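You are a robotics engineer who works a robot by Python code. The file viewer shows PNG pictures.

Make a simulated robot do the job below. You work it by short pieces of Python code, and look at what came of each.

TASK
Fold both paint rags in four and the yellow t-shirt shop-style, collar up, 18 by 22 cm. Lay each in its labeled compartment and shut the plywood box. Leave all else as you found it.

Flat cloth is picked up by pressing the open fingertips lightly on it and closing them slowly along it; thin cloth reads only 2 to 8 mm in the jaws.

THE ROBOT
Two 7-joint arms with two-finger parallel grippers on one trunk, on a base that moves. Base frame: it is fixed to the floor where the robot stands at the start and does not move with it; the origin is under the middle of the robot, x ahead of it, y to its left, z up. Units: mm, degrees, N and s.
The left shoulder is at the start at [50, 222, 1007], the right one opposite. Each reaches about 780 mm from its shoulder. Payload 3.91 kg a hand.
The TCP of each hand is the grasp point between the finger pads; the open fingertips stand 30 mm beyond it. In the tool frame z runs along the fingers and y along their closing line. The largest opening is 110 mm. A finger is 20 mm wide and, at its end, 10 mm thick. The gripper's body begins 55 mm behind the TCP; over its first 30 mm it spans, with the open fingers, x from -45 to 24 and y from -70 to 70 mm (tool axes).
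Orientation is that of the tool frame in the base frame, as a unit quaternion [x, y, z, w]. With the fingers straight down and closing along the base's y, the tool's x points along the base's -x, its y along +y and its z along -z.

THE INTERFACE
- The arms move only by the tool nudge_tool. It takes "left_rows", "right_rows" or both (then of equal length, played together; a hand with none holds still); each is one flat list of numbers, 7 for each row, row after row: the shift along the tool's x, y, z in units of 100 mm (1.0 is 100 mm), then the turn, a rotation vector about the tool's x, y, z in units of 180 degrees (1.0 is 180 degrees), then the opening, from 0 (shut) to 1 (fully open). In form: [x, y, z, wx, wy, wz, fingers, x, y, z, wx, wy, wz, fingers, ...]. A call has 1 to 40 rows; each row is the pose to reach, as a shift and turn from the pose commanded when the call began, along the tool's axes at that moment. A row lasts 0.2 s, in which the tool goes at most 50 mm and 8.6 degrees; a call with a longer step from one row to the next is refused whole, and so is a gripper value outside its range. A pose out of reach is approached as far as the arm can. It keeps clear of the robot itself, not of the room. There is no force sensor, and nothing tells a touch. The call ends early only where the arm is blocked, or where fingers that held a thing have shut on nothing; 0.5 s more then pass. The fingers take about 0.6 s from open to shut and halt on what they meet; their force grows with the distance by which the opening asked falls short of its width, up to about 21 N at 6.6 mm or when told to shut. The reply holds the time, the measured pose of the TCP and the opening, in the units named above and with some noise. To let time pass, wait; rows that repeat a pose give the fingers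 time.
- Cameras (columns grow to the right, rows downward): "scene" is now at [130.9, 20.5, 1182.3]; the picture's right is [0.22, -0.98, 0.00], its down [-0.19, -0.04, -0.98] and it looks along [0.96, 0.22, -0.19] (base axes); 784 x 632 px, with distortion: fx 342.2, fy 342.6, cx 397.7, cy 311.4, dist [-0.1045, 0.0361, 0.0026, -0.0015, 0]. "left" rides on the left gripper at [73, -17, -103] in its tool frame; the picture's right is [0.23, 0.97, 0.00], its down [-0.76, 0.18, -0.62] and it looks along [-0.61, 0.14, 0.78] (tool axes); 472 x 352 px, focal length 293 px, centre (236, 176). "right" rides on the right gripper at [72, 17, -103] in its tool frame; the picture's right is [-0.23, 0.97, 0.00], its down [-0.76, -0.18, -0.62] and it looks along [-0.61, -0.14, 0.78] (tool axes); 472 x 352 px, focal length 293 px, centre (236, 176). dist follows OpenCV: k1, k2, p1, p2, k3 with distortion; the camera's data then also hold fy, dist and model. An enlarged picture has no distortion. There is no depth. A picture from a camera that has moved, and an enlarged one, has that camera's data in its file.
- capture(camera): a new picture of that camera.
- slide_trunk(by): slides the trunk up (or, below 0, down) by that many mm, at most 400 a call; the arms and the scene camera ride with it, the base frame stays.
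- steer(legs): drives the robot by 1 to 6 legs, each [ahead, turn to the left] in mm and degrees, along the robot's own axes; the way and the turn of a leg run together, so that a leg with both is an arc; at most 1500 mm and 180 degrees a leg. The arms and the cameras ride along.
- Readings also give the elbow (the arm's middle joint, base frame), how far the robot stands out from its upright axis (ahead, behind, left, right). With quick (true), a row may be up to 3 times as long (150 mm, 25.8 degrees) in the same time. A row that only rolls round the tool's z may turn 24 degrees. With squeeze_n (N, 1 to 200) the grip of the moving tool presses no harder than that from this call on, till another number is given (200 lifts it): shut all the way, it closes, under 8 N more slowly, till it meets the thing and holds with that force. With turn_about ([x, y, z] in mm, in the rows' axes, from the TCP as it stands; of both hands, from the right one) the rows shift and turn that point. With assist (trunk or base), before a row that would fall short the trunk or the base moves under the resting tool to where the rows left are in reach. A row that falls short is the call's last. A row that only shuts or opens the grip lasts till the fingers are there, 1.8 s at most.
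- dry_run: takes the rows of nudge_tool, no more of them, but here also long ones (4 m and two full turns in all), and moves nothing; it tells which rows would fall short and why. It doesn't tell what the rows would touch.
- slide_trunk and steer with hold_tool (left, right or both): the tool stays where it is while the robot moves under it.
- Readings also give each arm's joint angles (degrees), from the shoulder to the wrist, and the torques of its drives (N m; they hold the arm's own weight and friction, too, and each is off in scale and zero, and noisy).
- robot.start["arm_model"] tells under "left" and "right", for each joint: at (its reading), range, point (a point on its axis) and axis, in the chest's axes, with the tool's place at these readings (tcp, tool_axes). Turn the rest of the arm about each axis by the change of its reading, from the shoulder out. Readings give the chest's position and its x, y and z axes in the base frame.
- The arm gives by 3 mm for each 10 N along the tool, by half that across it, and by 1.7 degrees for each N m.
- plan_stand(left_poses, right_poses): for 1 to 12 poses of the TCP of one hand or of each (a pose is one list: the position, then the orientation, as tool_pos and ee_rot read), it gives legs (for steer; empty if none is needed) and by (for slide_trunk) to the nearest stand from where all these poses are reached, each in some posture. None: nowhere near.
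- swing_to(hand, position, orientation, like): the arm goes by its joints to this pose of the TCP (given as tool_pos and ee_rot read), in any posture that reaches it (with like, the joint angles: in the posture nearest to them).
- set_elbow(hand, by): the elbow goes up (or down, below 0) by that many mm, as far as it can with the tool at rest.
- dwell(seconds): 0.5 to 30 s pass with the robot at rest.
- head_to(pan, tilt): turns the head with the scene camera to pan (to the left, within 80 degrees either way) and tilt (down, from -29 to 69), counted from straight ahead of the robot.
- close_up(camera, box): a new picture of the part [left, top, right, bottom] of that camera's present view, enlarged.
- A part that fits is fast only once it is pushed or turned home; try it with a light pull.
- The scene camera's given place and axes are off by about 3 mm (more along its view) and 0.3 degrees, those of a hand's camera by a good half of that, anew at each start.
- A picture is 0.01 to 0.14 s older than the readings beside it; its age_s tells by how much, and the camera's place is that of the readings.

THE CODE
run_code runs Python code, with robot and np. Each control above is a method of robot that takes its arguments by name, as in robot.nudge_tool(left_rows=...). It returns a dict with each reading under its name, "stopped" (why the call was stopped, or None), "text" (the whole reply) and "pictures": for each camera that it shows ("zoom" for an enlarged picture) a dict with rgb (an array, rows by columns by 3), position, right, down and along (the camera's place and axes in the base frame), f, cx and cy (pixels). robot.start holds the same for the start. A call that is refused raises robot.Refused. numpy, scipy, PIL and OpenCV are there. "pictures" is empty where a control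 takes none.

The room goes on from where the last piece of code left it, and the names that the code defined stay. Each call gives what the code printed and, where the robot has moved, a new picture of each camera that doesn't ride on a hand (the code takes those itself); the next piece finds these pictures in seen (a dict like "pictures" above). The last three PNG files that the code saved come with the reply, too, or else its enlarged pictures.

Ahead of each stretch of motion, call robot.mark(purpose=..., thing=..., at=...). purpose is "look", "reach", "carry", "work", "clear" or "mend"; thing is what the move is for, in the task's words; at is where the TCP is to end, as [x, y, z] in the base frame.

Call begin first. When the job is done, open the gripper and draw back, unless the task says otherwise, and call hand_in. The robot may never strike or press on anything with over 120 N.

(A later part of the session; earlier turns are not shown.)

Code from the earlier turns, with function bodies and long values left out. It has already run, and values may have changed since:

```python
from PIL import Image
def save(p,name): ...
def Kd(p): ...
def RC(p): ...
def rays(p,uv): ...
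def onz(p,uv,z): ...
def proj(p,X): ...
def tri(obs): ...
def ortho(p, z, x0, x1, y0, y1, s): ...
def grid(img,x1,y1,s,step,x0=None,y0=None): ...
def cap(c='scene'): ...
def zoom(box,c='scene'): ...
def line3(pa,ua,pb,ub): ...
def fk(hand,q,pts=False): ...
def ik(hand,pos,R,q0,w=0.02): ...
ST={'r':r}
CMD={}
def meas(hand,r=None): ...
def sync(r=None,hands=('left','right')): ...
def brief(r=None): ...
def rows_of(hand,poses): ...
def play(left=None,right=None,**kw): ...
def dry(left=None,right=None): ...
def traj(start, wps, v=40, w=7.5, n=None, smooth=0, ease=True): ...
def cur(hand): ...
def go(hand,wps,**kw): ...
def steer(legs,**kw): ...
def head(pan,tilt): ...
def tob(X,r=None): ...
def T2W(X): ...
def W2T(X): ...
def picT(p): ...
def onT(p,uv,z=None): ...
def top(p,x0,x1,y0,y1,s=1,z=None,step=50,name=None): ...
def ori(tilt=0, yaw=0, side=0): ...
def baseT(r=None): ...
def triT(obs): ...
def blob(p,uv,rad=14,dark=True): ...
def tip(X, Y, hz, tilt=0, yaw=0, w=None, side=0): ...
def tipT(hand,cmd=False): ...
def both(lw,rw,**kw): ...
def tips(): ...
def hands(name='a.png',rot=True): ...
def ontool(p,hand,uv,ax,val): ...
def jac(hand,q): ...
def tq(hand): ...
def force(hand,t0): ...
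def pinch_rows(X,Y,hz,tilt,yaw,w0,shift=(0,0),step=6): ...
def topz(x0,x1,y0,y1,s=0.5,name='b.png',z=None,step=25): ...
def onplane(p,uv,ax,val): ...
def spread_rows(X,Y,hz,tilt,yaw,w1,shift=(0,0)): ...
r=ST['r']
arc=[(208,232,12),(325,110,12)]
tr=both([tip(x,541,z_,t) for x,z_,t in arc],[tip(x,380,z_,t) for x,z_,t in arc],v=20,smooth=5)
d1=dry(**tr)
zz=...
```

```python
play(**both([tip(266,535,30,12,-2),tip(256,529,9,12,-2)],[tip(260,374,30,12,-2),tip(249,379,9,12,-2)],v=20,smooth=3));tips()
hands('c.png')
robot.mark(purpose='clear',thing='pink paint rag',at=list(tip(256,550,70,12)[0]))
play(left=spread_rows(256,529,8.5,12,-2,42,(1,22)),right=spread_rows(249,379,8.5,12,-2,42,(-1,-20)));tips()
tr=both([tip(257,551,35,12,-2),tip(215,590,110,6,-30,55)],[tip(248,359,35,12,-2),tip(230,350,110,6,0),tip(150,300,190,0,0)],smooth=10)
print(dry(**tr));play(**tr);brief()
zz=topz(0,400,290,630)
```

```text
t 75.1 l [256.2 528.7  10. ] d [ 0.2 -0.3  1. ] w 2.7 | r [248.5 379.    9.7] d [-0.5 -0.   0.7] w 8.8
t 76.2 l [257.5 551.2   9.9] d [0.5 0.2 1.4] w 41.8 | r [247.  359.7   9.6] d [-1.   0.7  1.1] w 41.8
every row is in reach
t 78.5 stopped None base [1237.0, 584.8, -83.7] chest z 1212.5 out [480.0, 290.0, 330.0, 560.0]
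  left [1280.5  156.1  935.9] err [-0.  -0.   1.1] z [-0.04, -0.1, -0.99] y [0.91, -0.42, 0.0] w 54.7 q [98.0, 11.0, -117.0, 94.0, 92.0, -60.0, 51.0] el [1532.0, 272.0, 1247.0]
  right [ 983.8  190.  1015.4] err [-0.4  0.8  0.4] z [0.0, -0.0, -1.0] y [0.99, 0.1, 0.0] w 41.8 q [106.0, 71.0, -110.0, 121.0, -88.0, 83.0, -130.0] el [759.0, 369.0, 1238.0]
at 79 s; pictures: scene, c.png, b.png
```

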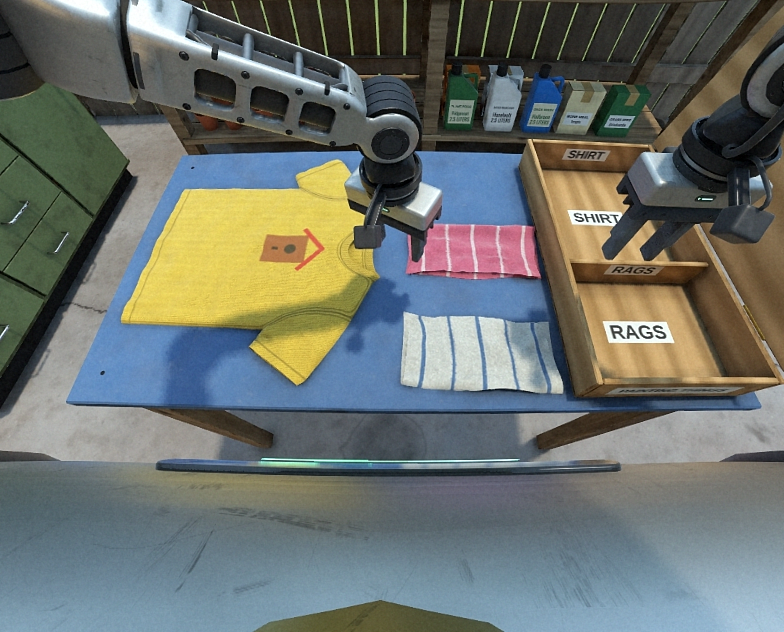

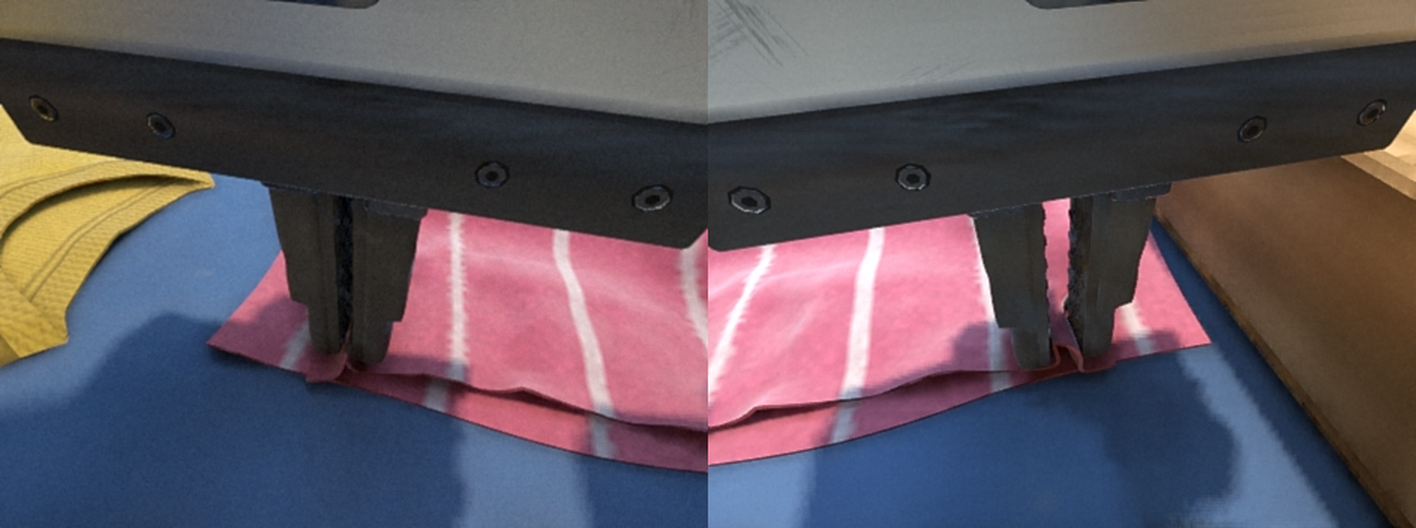

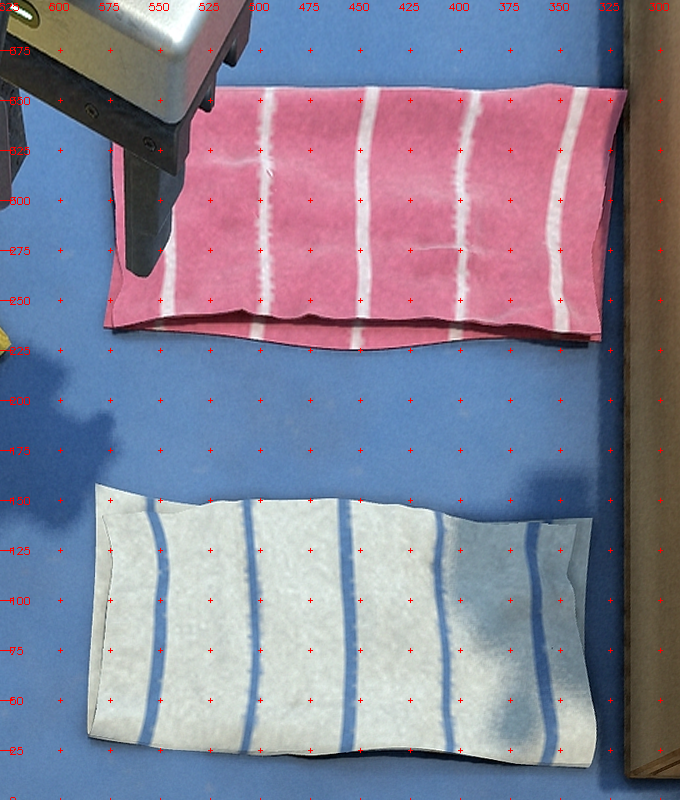

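```python
robot.mark(purpose='reach',thing='white paint rag, left end',at=list(tip(88,561,8,5,-90)[0]))
L=traj(cur('left'),[tip(95,563,60,5,-90,60),tip(88,561,13,5,-90,60)],smooth=15)
d1=dry(left=L);print(d1)
print(dry(left=traj(L[-1],[tip(88,590,258,5,-90),tip(88,473,110,5,-90),tip(88,550,10,5,-90)])))
if d1.startswith('every'):
    play(left=L);brief()
    play(left=[tip(88,561,6.3,5,-90,60)]*2);tips()
    robot.mark(purpose='work',thing='white paint rag, second fold',at=list(tip(88,590,258,5,-90)[0]))
    play(left=pinch_rows(88,561,6.3,5,-90,60,step=8));tips()
    a,b=hands();zz=topz(0,400,290,630)
```

```text
every row is in reach
every row is in reach
t 81.2 stopped None base [1237.0, 584.8, -83.7] chest z 1212.7 out [410.0, 290.0, 290.0, 560.0]
  left [1239.9  277.3  837.9] err [-0.5  0.3  0. ] z [-0.09, -0.01, -1.0] y [0.1, -1.0, 0.0] w 60.9 q [88.0, 3.0, -126.0, 104.0, 77.0, -51.0, 15.0] el [1492.0, 263.0, 1193.0]
  right [ 984.   190.  1015.6] err [-0.2  0.8  0.6] z [0.01, -0.0, -1.0] y [0.99, 0.1, 0.01] w 41.8 q [106.0, 71.0, -110.0, 121.0, -88.0, 83.0, -130.0] el [759.0, 369.0, 1238.0]
t 81.9 l [ 88.  560.5   8.1] d [ 0.  -0.5  1.8] w 58.1 | r [149.1 299.9 190.2] d [-0.9 -0.1  0.2] w 41.8
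t 85.3 l [ 87.5 560.1   8.3] d [-0.5 -0.9  2. ] w 3.7 | r [149.8 299.8 190.2] d [-0.2 -0.2  0.2] w 41.8
at 85 s; pictures: scene, a.png, b.png
```

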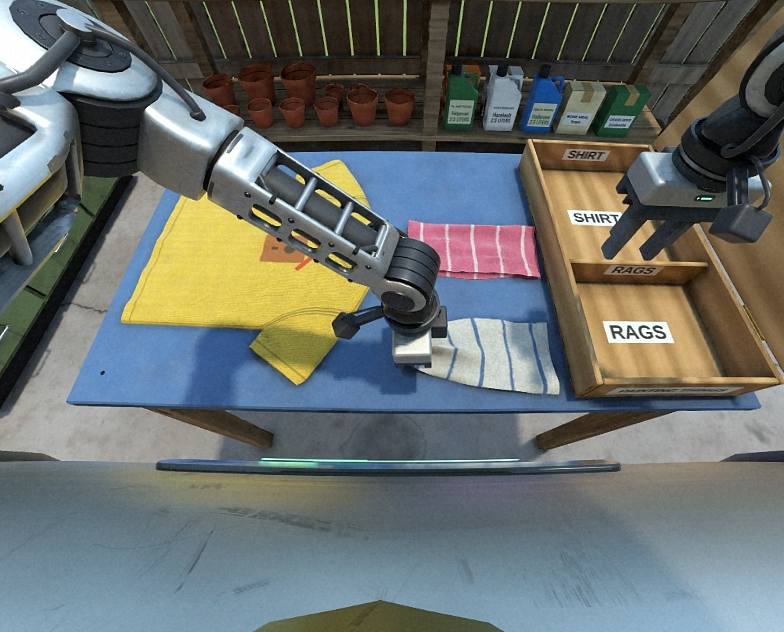

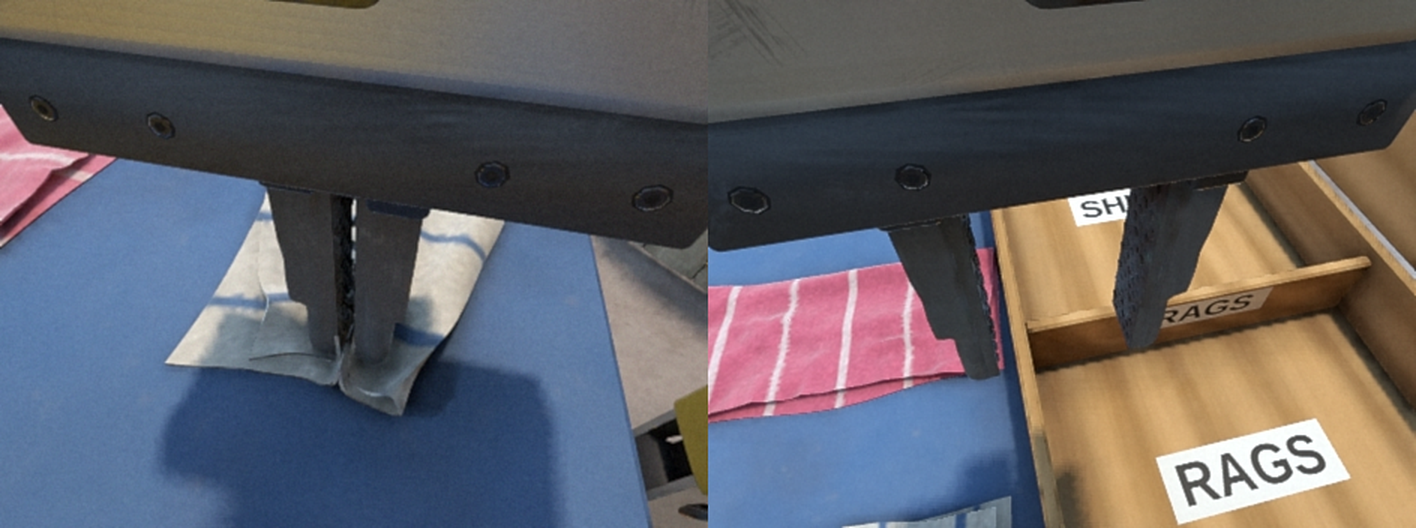

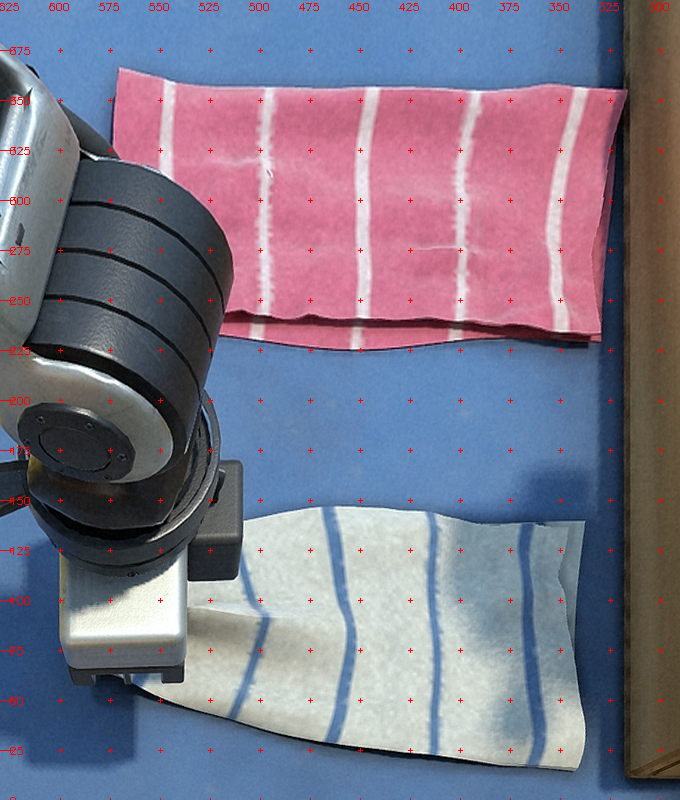

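```python
def hz_(hand,box=(170,50,380,210),name='a.png'):
    z_=zoom(box,hand);im=Image.fromarray(np.asarray(z_['rgb'])[::-1,::-1].astype(np.uint8));im=im.resize((im.width*2,im.height*2),Image.LANCZOS);im.save(name);return z_
z_=hz_('left',(180,60,320,165))
```

```text
at 85 s; pictures: a.png
```

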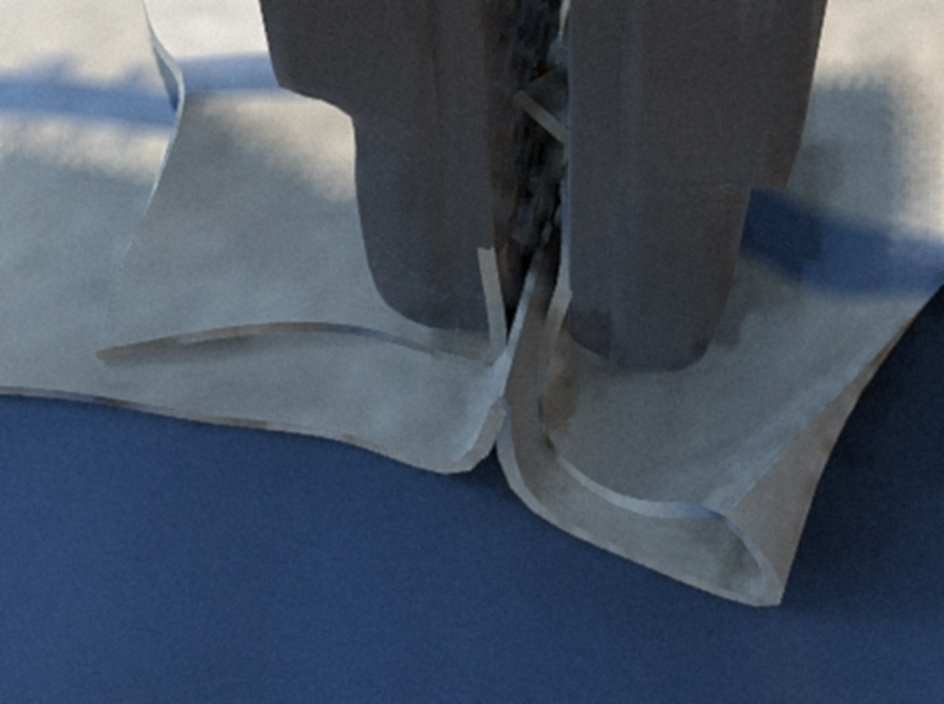

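```python
go('left',[tip(88,558,60,5,-90,0),tip(88,565,190,5,-90),tip(88,590,258,5,-90)],v=30,smooth=15);tips()
a,b=hands();zz=zoom([330,170,600,420]);save(zz,'b.png')
```

```text
t 88.0 l [ 86.8 589.8 258.6] d [-1.2 -0.2  0.6] w 3.7 | r [150.  299.9 190.2] d [ 0.  -0.1  0.2] w 41.8
at 89 s; pictures: scene, a.png, b.png
```

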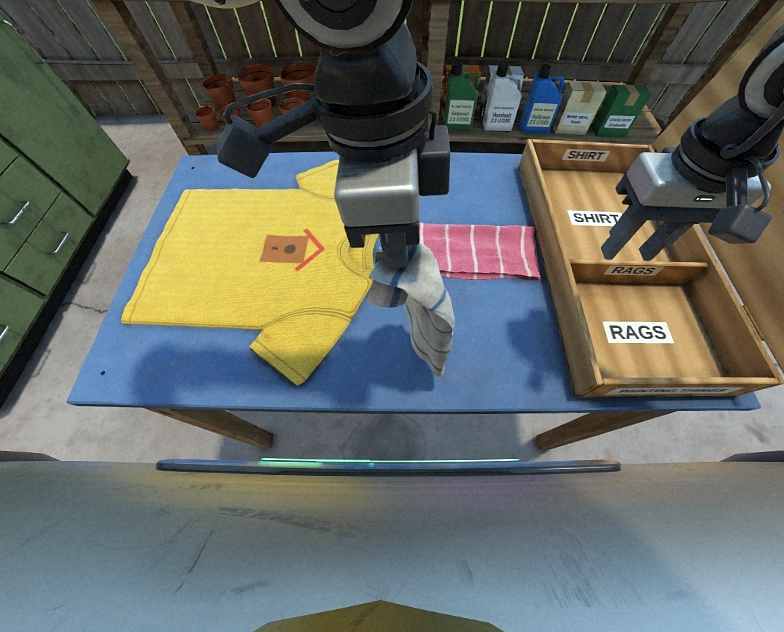

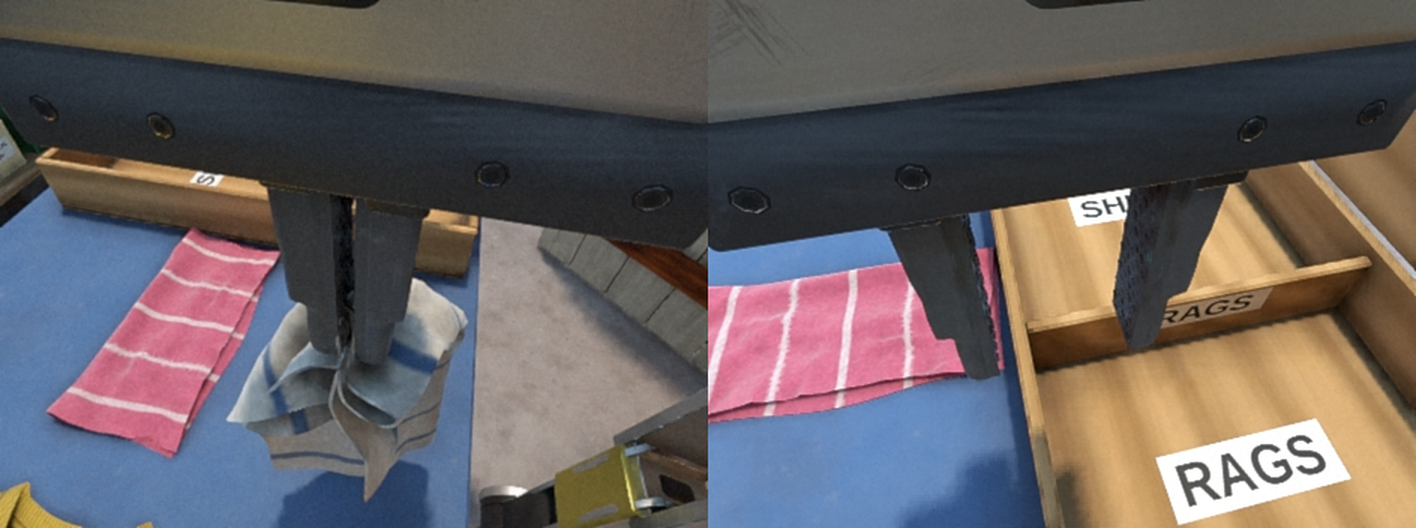

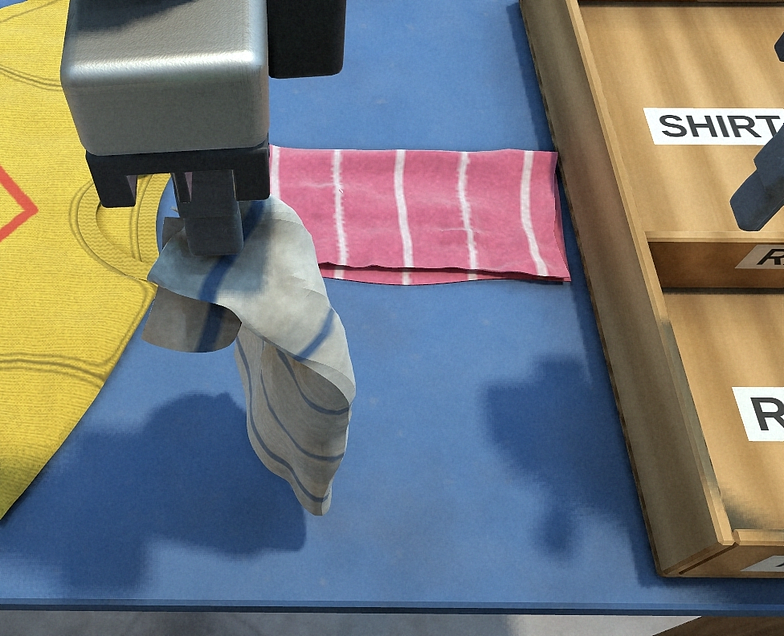

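```python
z_=hz_('left',(150,0,340,150))
z2=zoom([360,240,480,390]);save(z2,'b.png')
```

```text
at 89 s; pictures: a.png, b.png
```

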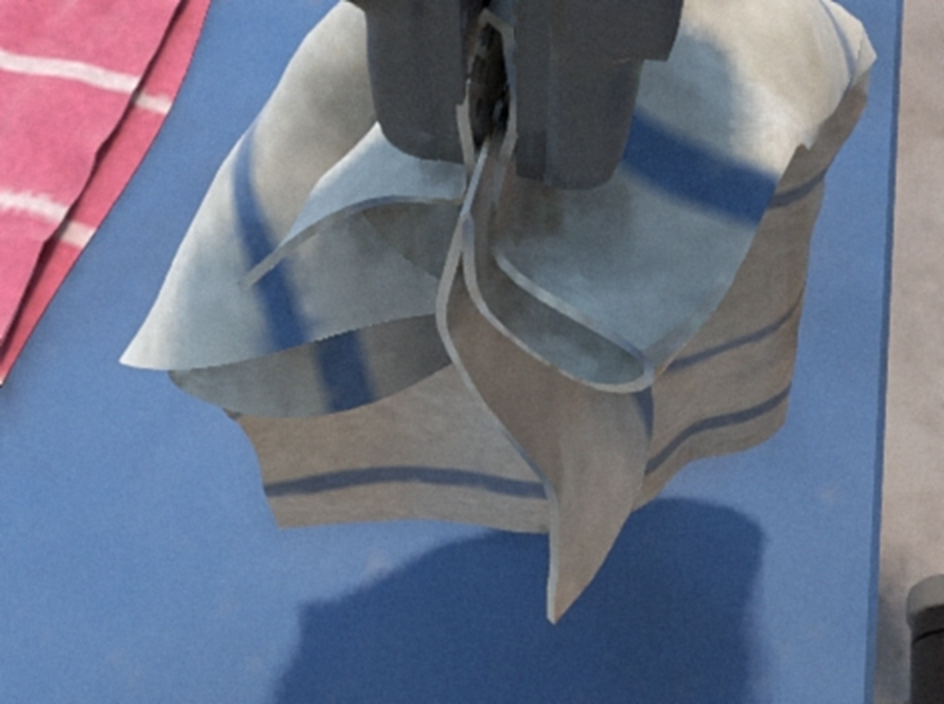

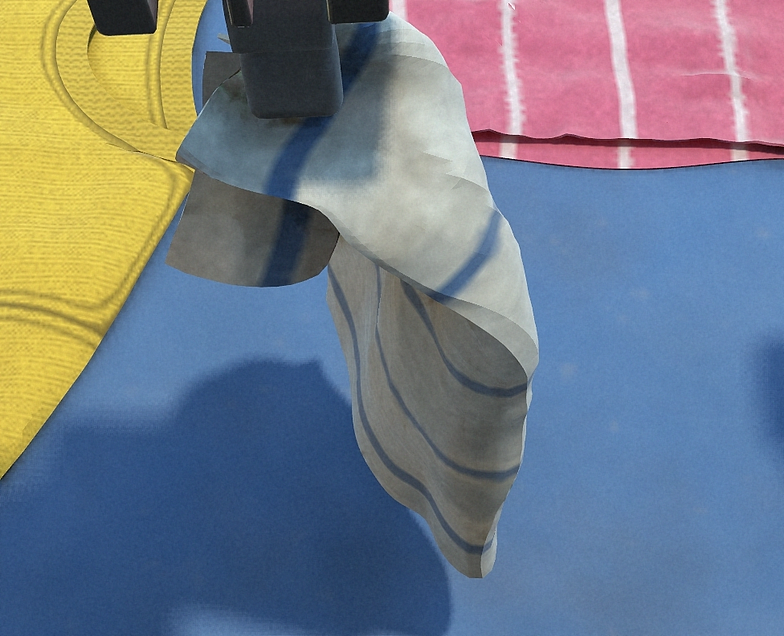

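```python
print(triT([(z_,(472-278/2,352-527/2)),(z2,(352,420))]),triT([(z_,(472-785/2,352-428/2)),(z2,(480,577))]),'tail',triT([(z_,(472-553/2,352-622/2)),(z2,(167,264))]))
go('left',[tip(95,583,232,5,-90),tip(95,468,112,5,-90)],v=20,smooth=5);tips()
a,b=hands();zz=topz(0,400,290,630)
```

```text
(array([152.8, 555.9, 731.3]), [18.5, 18.5]) (array([ 30. , 529. , 850.2]), [1.3, 1.3]) tail (array([ 72. , 622.9, 987.6]), [3.0, 3.0])
t 91.7 l [ 95.2 467.8 112.4] d [ 0.2 -0.2  0.4] w 3.7 | r [150.1 300.  190.3] d [ 0.1 -0.   0.3] w 41.8
at 92 s; pictures: scene, a.png, b.png
```

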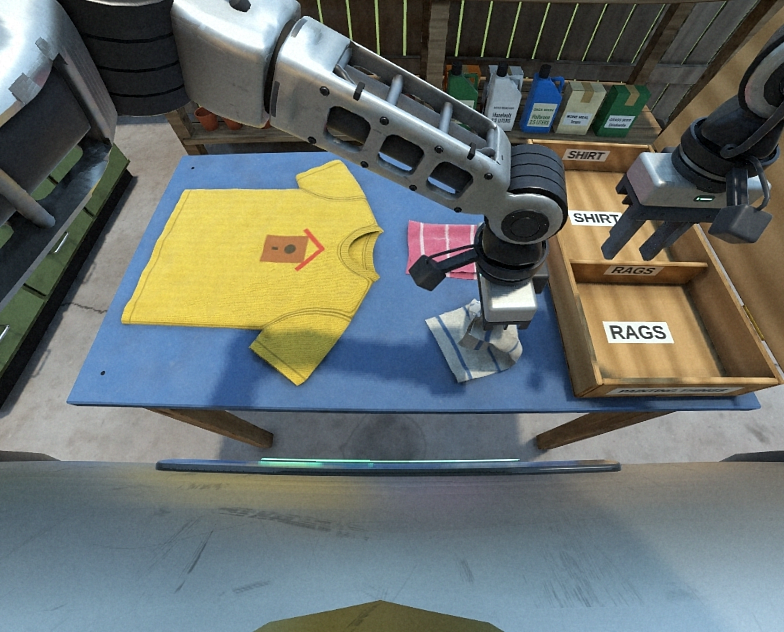

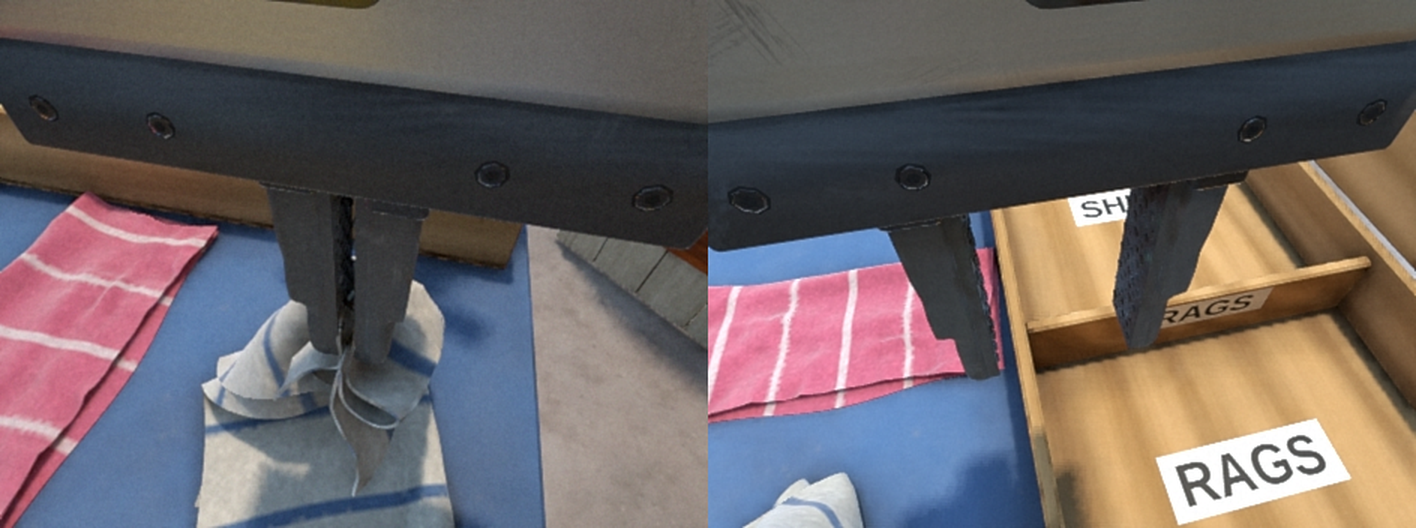

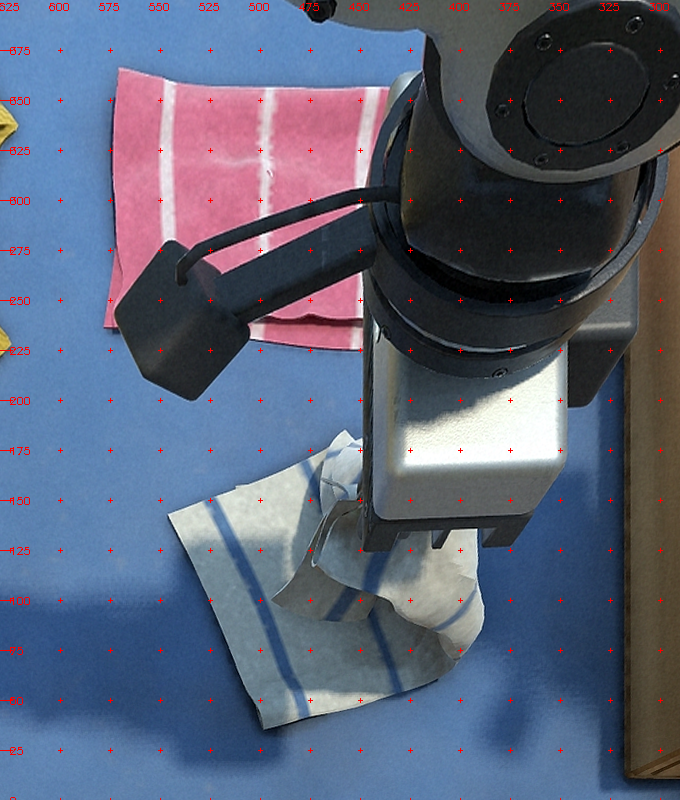

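```python
go('left',[tip(125,446,108,5,-70),tip(146,490,74,5,-68)],v=18,w=6,smooth=5);tips()
a,b=hands('c.png')
go('left',[tip(96,507,16,5,-68)],v=15);tips()
a,b=hands();zz=topz(0,250,350,630,s=0.4)
```

```text
t 94.0 l [145.7 489.9  74.5] d [-0.3 -0.1  0.5] w 3.7 | r [150.1 299.8 190. ] d [ 0.1 -0.2  0. ] w 41.8
t 96.5 l [ 95.9 506.9  16.1] d [-0.1 -0.1  0.1] w 3.7 | r [150.1 299.9 190. ] d [ 0.1 -0.1  0. ] w 41.8
at 96 s; pictures: scene, c.png, a.png, b.png
```

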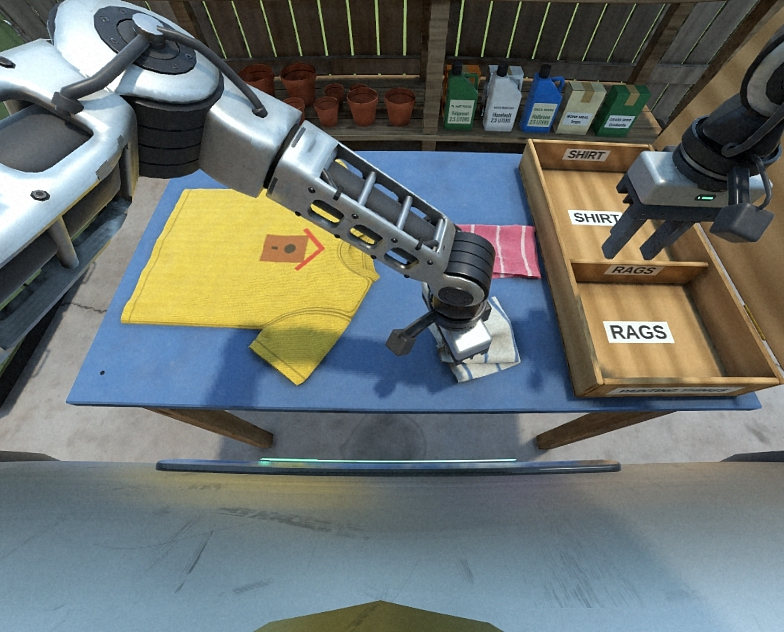

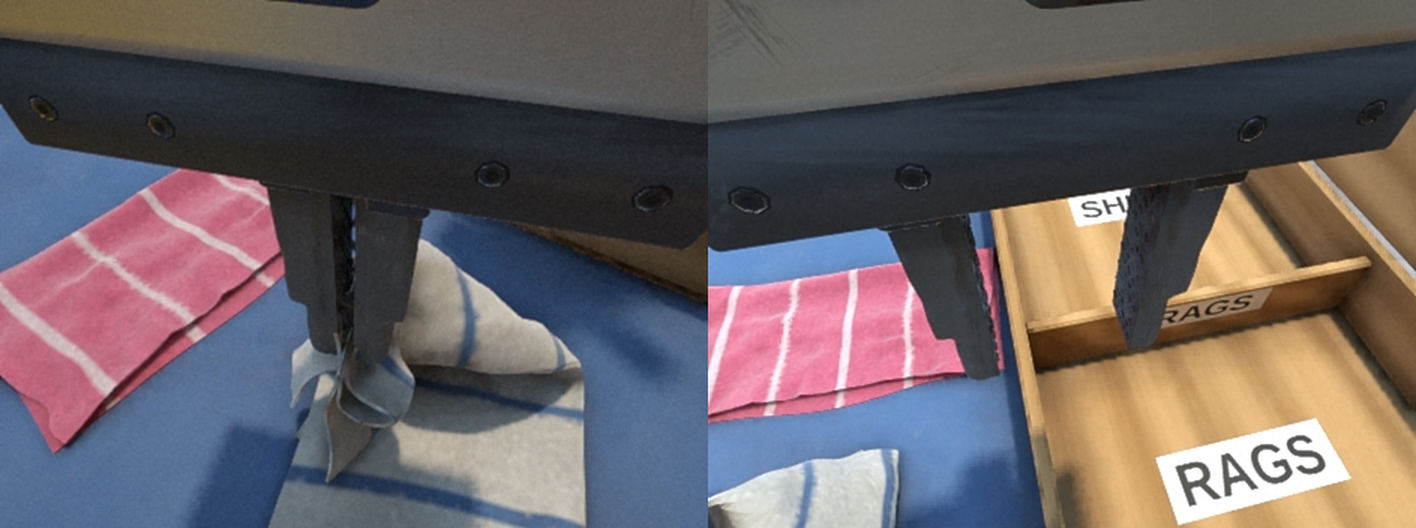

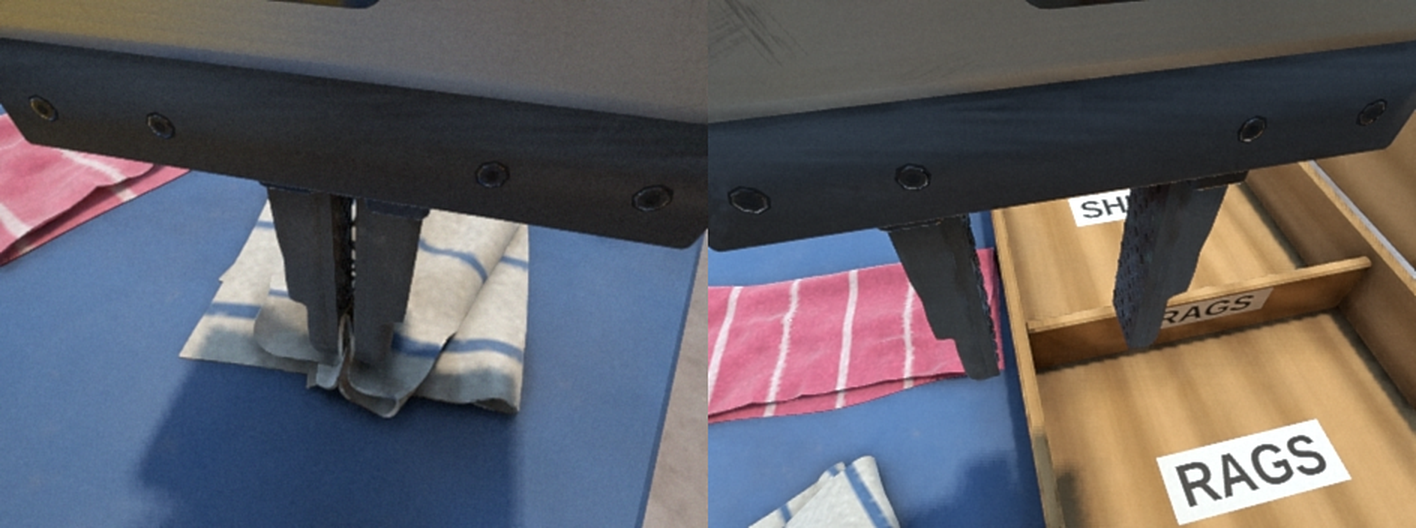

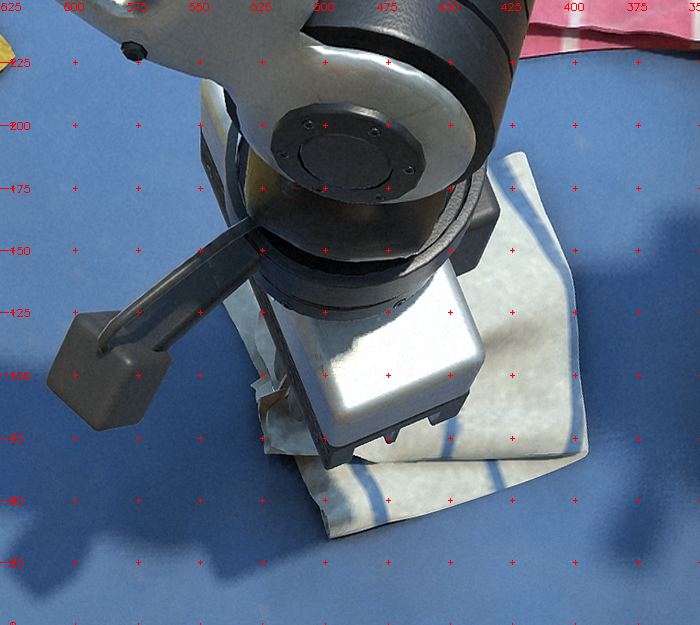

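```python
z_=hz_('left',(130,50,360,200),'c.png')
play(left=[tip(96,502,9.5,5,-68,0)]*2);tips()
robot.mark(purpose='clear',thing='white paint rag',at=list(tip(96,502,70,5,-68)[0]))
play(left=spread_rows(96,502,9.5,5,-68,64));tips()
go('left',[tip(96,502,40,5,-68),tip(230,580,110,5,-85)],smooth=10);tips()
zz=topz(0,400,290,630);z2=zoom([405,285,545,395]);save(z2,'a.png')
```

```text
t 97.0 l [ 96.2 501.8  11.7] d [ 0.2 -0.2  2.2] w 3.7 | r [149.8 300.  190.4] d [-0.2  0.   0.4] w 41.8
t 98.1 l [ 96.4 501.5  10. ] d [ 0.4 -0.5  0.5] w 63.9 | r [150.  300.  190.3] d [0.  0.  0.3] w 41.8
t 100.7 l [229.  579.7 110.1] d [-1.  -0.3  0.1] w 64.3 | r [150.  299.9 190.2] d [ 0.  -0.1  0.2] w 41.8
at 101 s; pictures: scene, c.png, b.png, a.png
```

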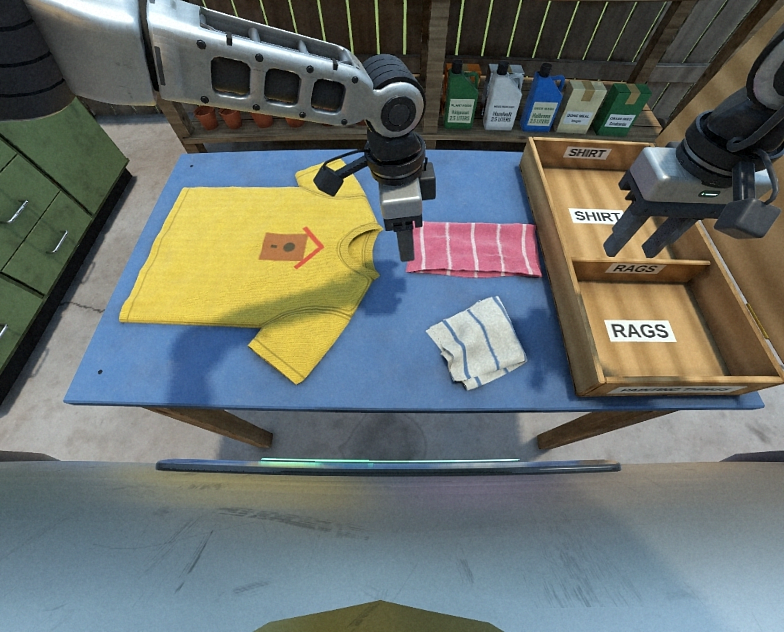

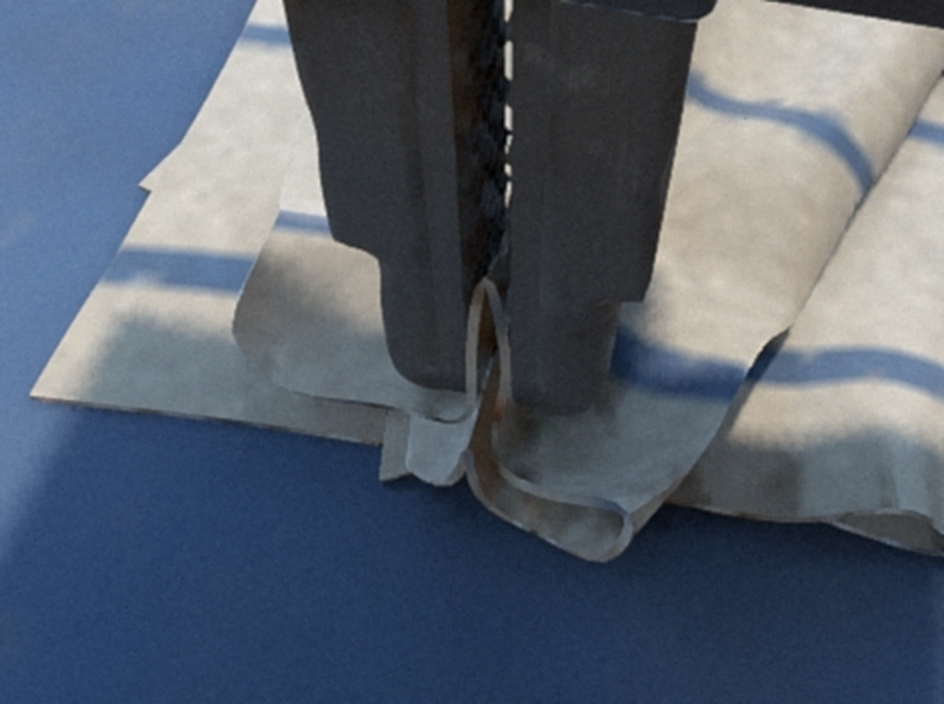

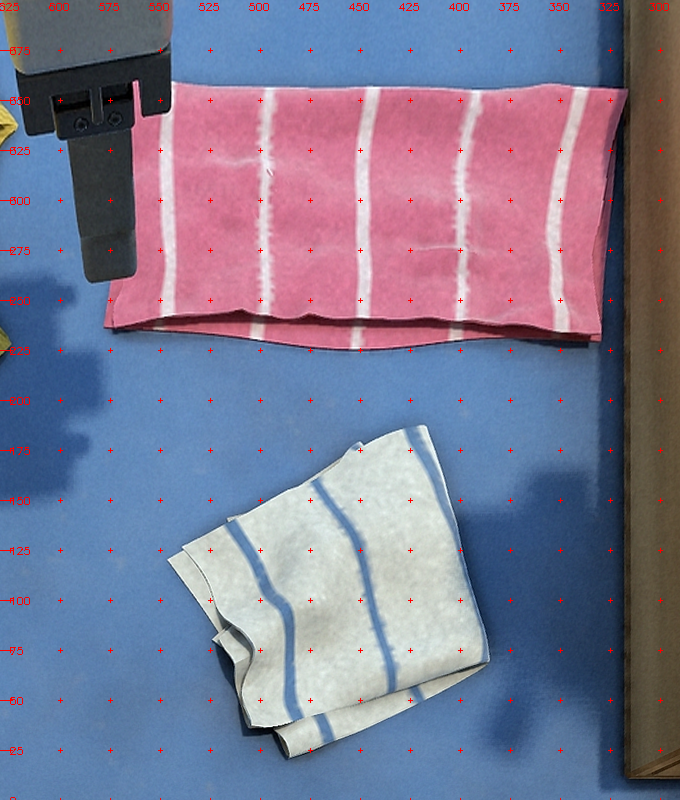

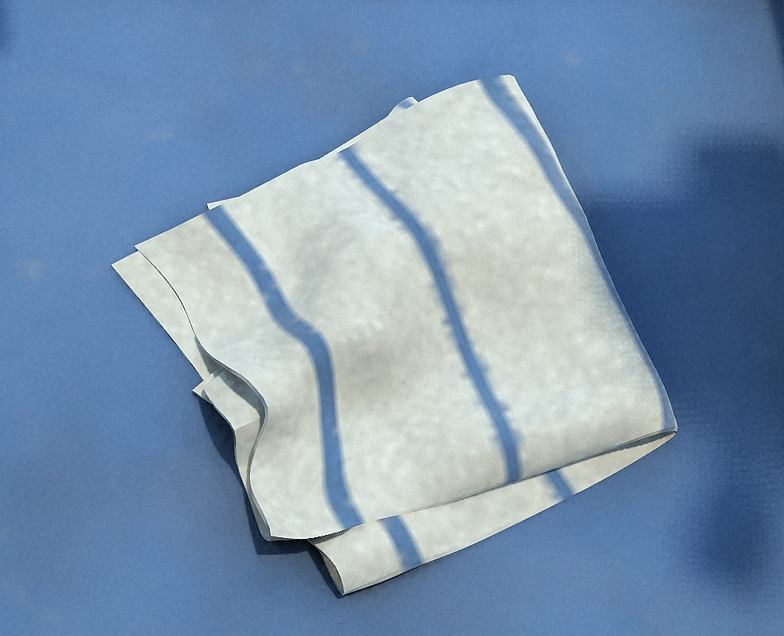

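```python
robot.mark(purpose='reach',thing='pink paint rag, middle of the strip',at=list(tip(257,452,9,18)[0]))
Lw=[tip(215,540,100,10,-45,50),tip(250,455,55,18,0,40),tip(257,452,15,18,0,40)]
Rw=[tip(270,320,160,0,-90,40),tip(342,440,80,0,-179,40),tip(342,446,13,0,-180,40)]
tr=both(Lw,Rw,smooth=15)
print(len(tr['left']),dry(**tr))
L2=traj(tr['left'][-1],[tip(257,480,100,18),tip(257,560,150,18),tip(257,440,12,18)]);R2=traj(tr['right'][-1],[tip(342,480,100,0,-180),tip(342,560,150,0,-180),tip(342,440,12,0,-180)])
print(dry(left=tr['left']+L2,right=tr['right']+R2))
def handpts(P,R,hand):
    s_=17 if hand=='right' else -17
    pts=[[x,y,z_] for x in(-45,0,24) for y in(-60,-30,0,30,60) for z_ in(-55,-80,-105)]+[[72+x,s_+y,-103+z_] for x in(-18,22) for y in(-18,18) for z_ in(-25,15)]
    pts+=[[42*np.cos(t),42*np.sin(t),z_] for t in np.arange(8)*np.pi/4 for z_ in(-125,-160,-190,-220)]+[[x,y,z_] for x in(-10,10) for y in(-35,35) for z_ in(30,0,-30)]
    return P+R.apply(np.array(pts,float))
from scipy.spatial.distance import cdist
def gap(tr): return np.array([cdist(handpts(l_[0],l_[1],'left'),handpts(r_[0],r_[1],'right')).min() for l_,r_ in zip(tr['left'],tr['right'])]).round()
print(gap(tr))
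```

```text
27 right hand would fall short: row 27 (row 27: joint 7 at its end (1 is at the shoulder); short by 7.0 mm and 151.0 degrees; another posture of the arm reaches the last pose; with assist the robot looks for a place from which the rows are in reach)
right hand would fall short: row 27, 28, 29, 30, 31, 32, 33, 34, 35, 36, 37, 38 (row 27: joint 7 at its end (1 is at the shoulder); short by 7.0 mm and 151.0 degrees; another posture of the arm reaches the last pose; with assist the robot looks for a place from which the rows are in reach)
[180. 170. 160. 153. 144. 126. 112. 103. 101. 100.  98. 101. 105. 100.  79.  60.  49.  41.  33.  12.  11.  16.  19.  28.  35.  26.  27.]
at 101 s; pictures: scene
```

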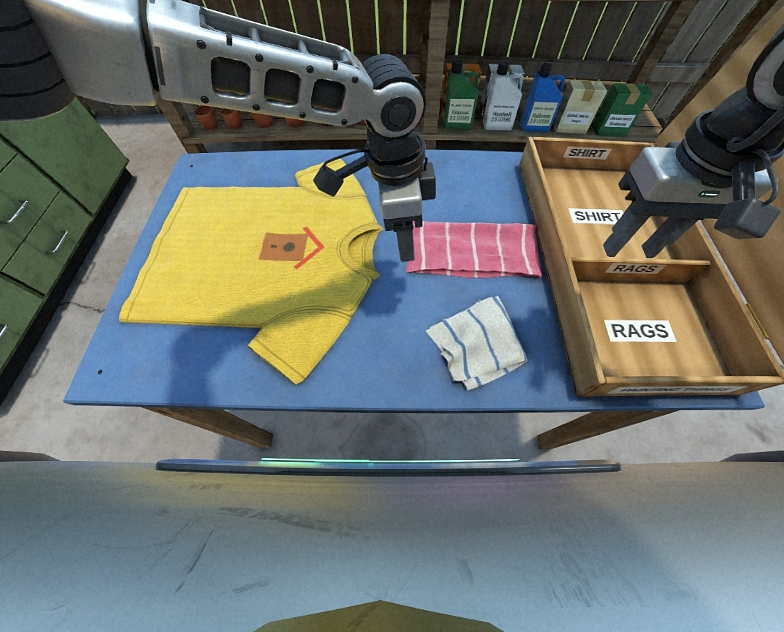

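```python
def rows_of(hand,poses):
    P0,R0=CMD[hand];out=[];prev=np.zeros(3)
    for P,R,g in poses:
        rv=(R0.inv()*R).as_rotvec();n_=np.linalg.norm(rv)
        if n_>1e-6:
            alt=rv-2*np.pi*rv/n_
            if np.linalg.norm(alt-prev)<np.linalg.norm(rv-prev): rv=alt
        prev=rv
        out+=list(R0.inv().apply(P-P0)/100)+list(rv/np.pi)+[float(np.clip(g,0,1))]
    return [float(v) for v in out]
Rr=traj(cur('right'),[tip(290,330,150,0,-95,40),tip(345,440,70,0,-178,40),tip(342,446,13,0,-180,40)],smooth=15,w=8.2)
n=len(Rr)
Ll=traj(cur('left'),[tip(215,575,100,12,-25,45),tip(225,520,75,18,0,40)],n=n-7,ease=False)
Ll+=traj(Ll[-1],[tip(250,458,45,18,0,40),tip(257,452,15,18,0,40)],n=7,smooth=10)
tr=dict(left=Ll,right=Rr);print(n,gap(tr),dry(**tr))
print(dry(left=tr['left']+L2,right=tr['right']+R2))
```

```text
25 [179. 169. 161. 156. 143. 127. 116. 112. 114. 113. 117. 126. 132. 116.  93.  75.  64.  52.  33.  22.  28.  33.  35.  27.  27.] every row is in reach
every row is in reach
at 101 s; pictures: scene
```

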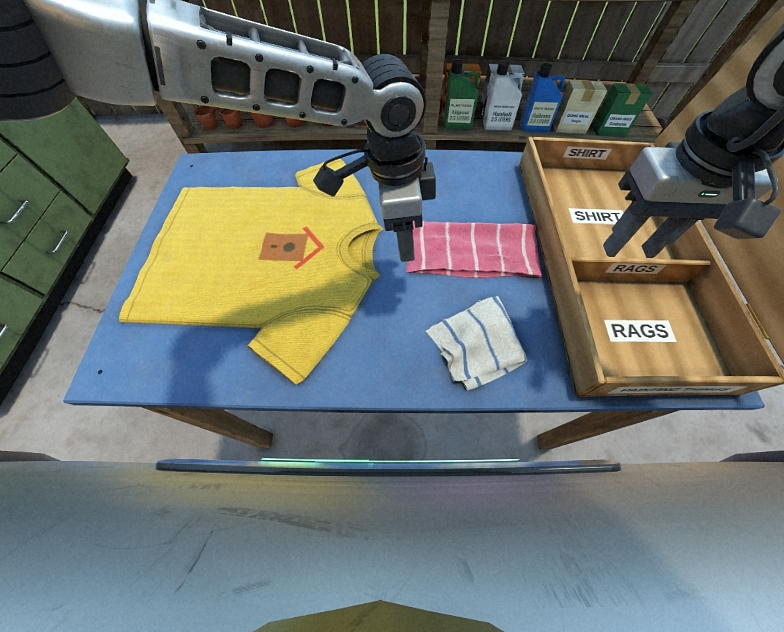

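```python
ok=play(**tr);brief();tips();a,b=hands()
```

```text
t 106.3 stopped None base [1237.0, 584.8, -83.7] chest z 1209.1 out [660.0, 290.0, 290.0, 350.0]
  left [1144.2  108.1  839.1] err [-1.   1.1  0.6] z [0.03, -0.31, -0.95] y [0.99, 0.1, 0.0] w 40.1 q [76.0, -19.0, -114.0, 53.0, 71.0, -63.0, 83.0] el [1377.0, 283.0, 1134.0]
  right [1149.    12.5  838.1] err [ 0.4 -0.1  0.1] z [0.0, 0.0, -1.0] y [-0.99, -0.1, -0.0] w 38.8 q [80.0, 15.0, -113.0, 50.0, -81.0, 64.0, 36.0] el [991.0, 221.0, 1150.0]
t 106.3 l [256.  451.2  15.6] d [-1.  -0.8  0.6] w 40.1 | r [342.2 446.5  13.1] d [0.2 0.5 0.1] w 38.8
at 106 s; pictures: scene, a.png
```

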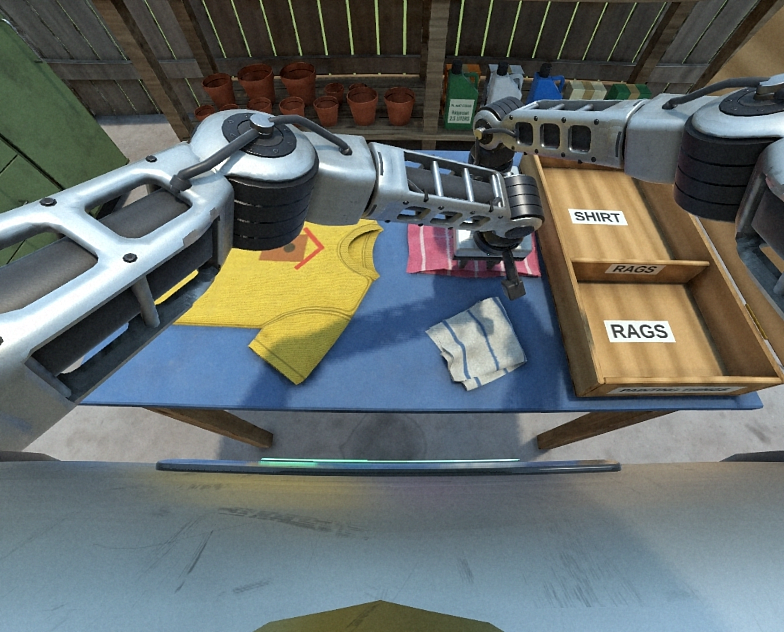

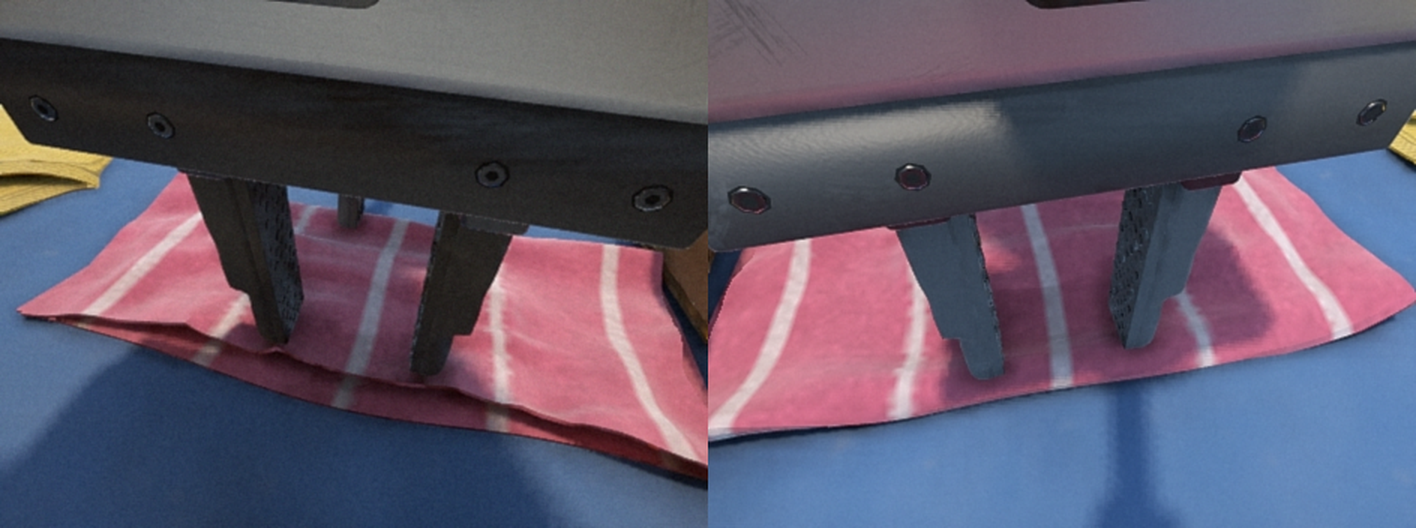

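```python
robot.mark(purpose='work',thing='pink paint rag, second fold',at=list(tip(257,452,8,18)[0]))
play(left=[tip(257,452,8,18,0,40)]*2+pinch_rows(257,452,8,18,0,40),right=[tip(342,446,5,0,-180,40)]*2+pinch_rows(342,446,5,0,-180,40));tips()
a,b=hands();z_=hz_('left',(180,60,320,165),'b.png')
```

```text
t 113.8 l [256.9 451.2  10.5] d [-0.1 -0.8  2.5] w 3.4 | r [342.4 446.6   7.2] d [0.4 0.6 2.2] w 3.7
at 114 s; pictures: scene, a.png, b.png
```

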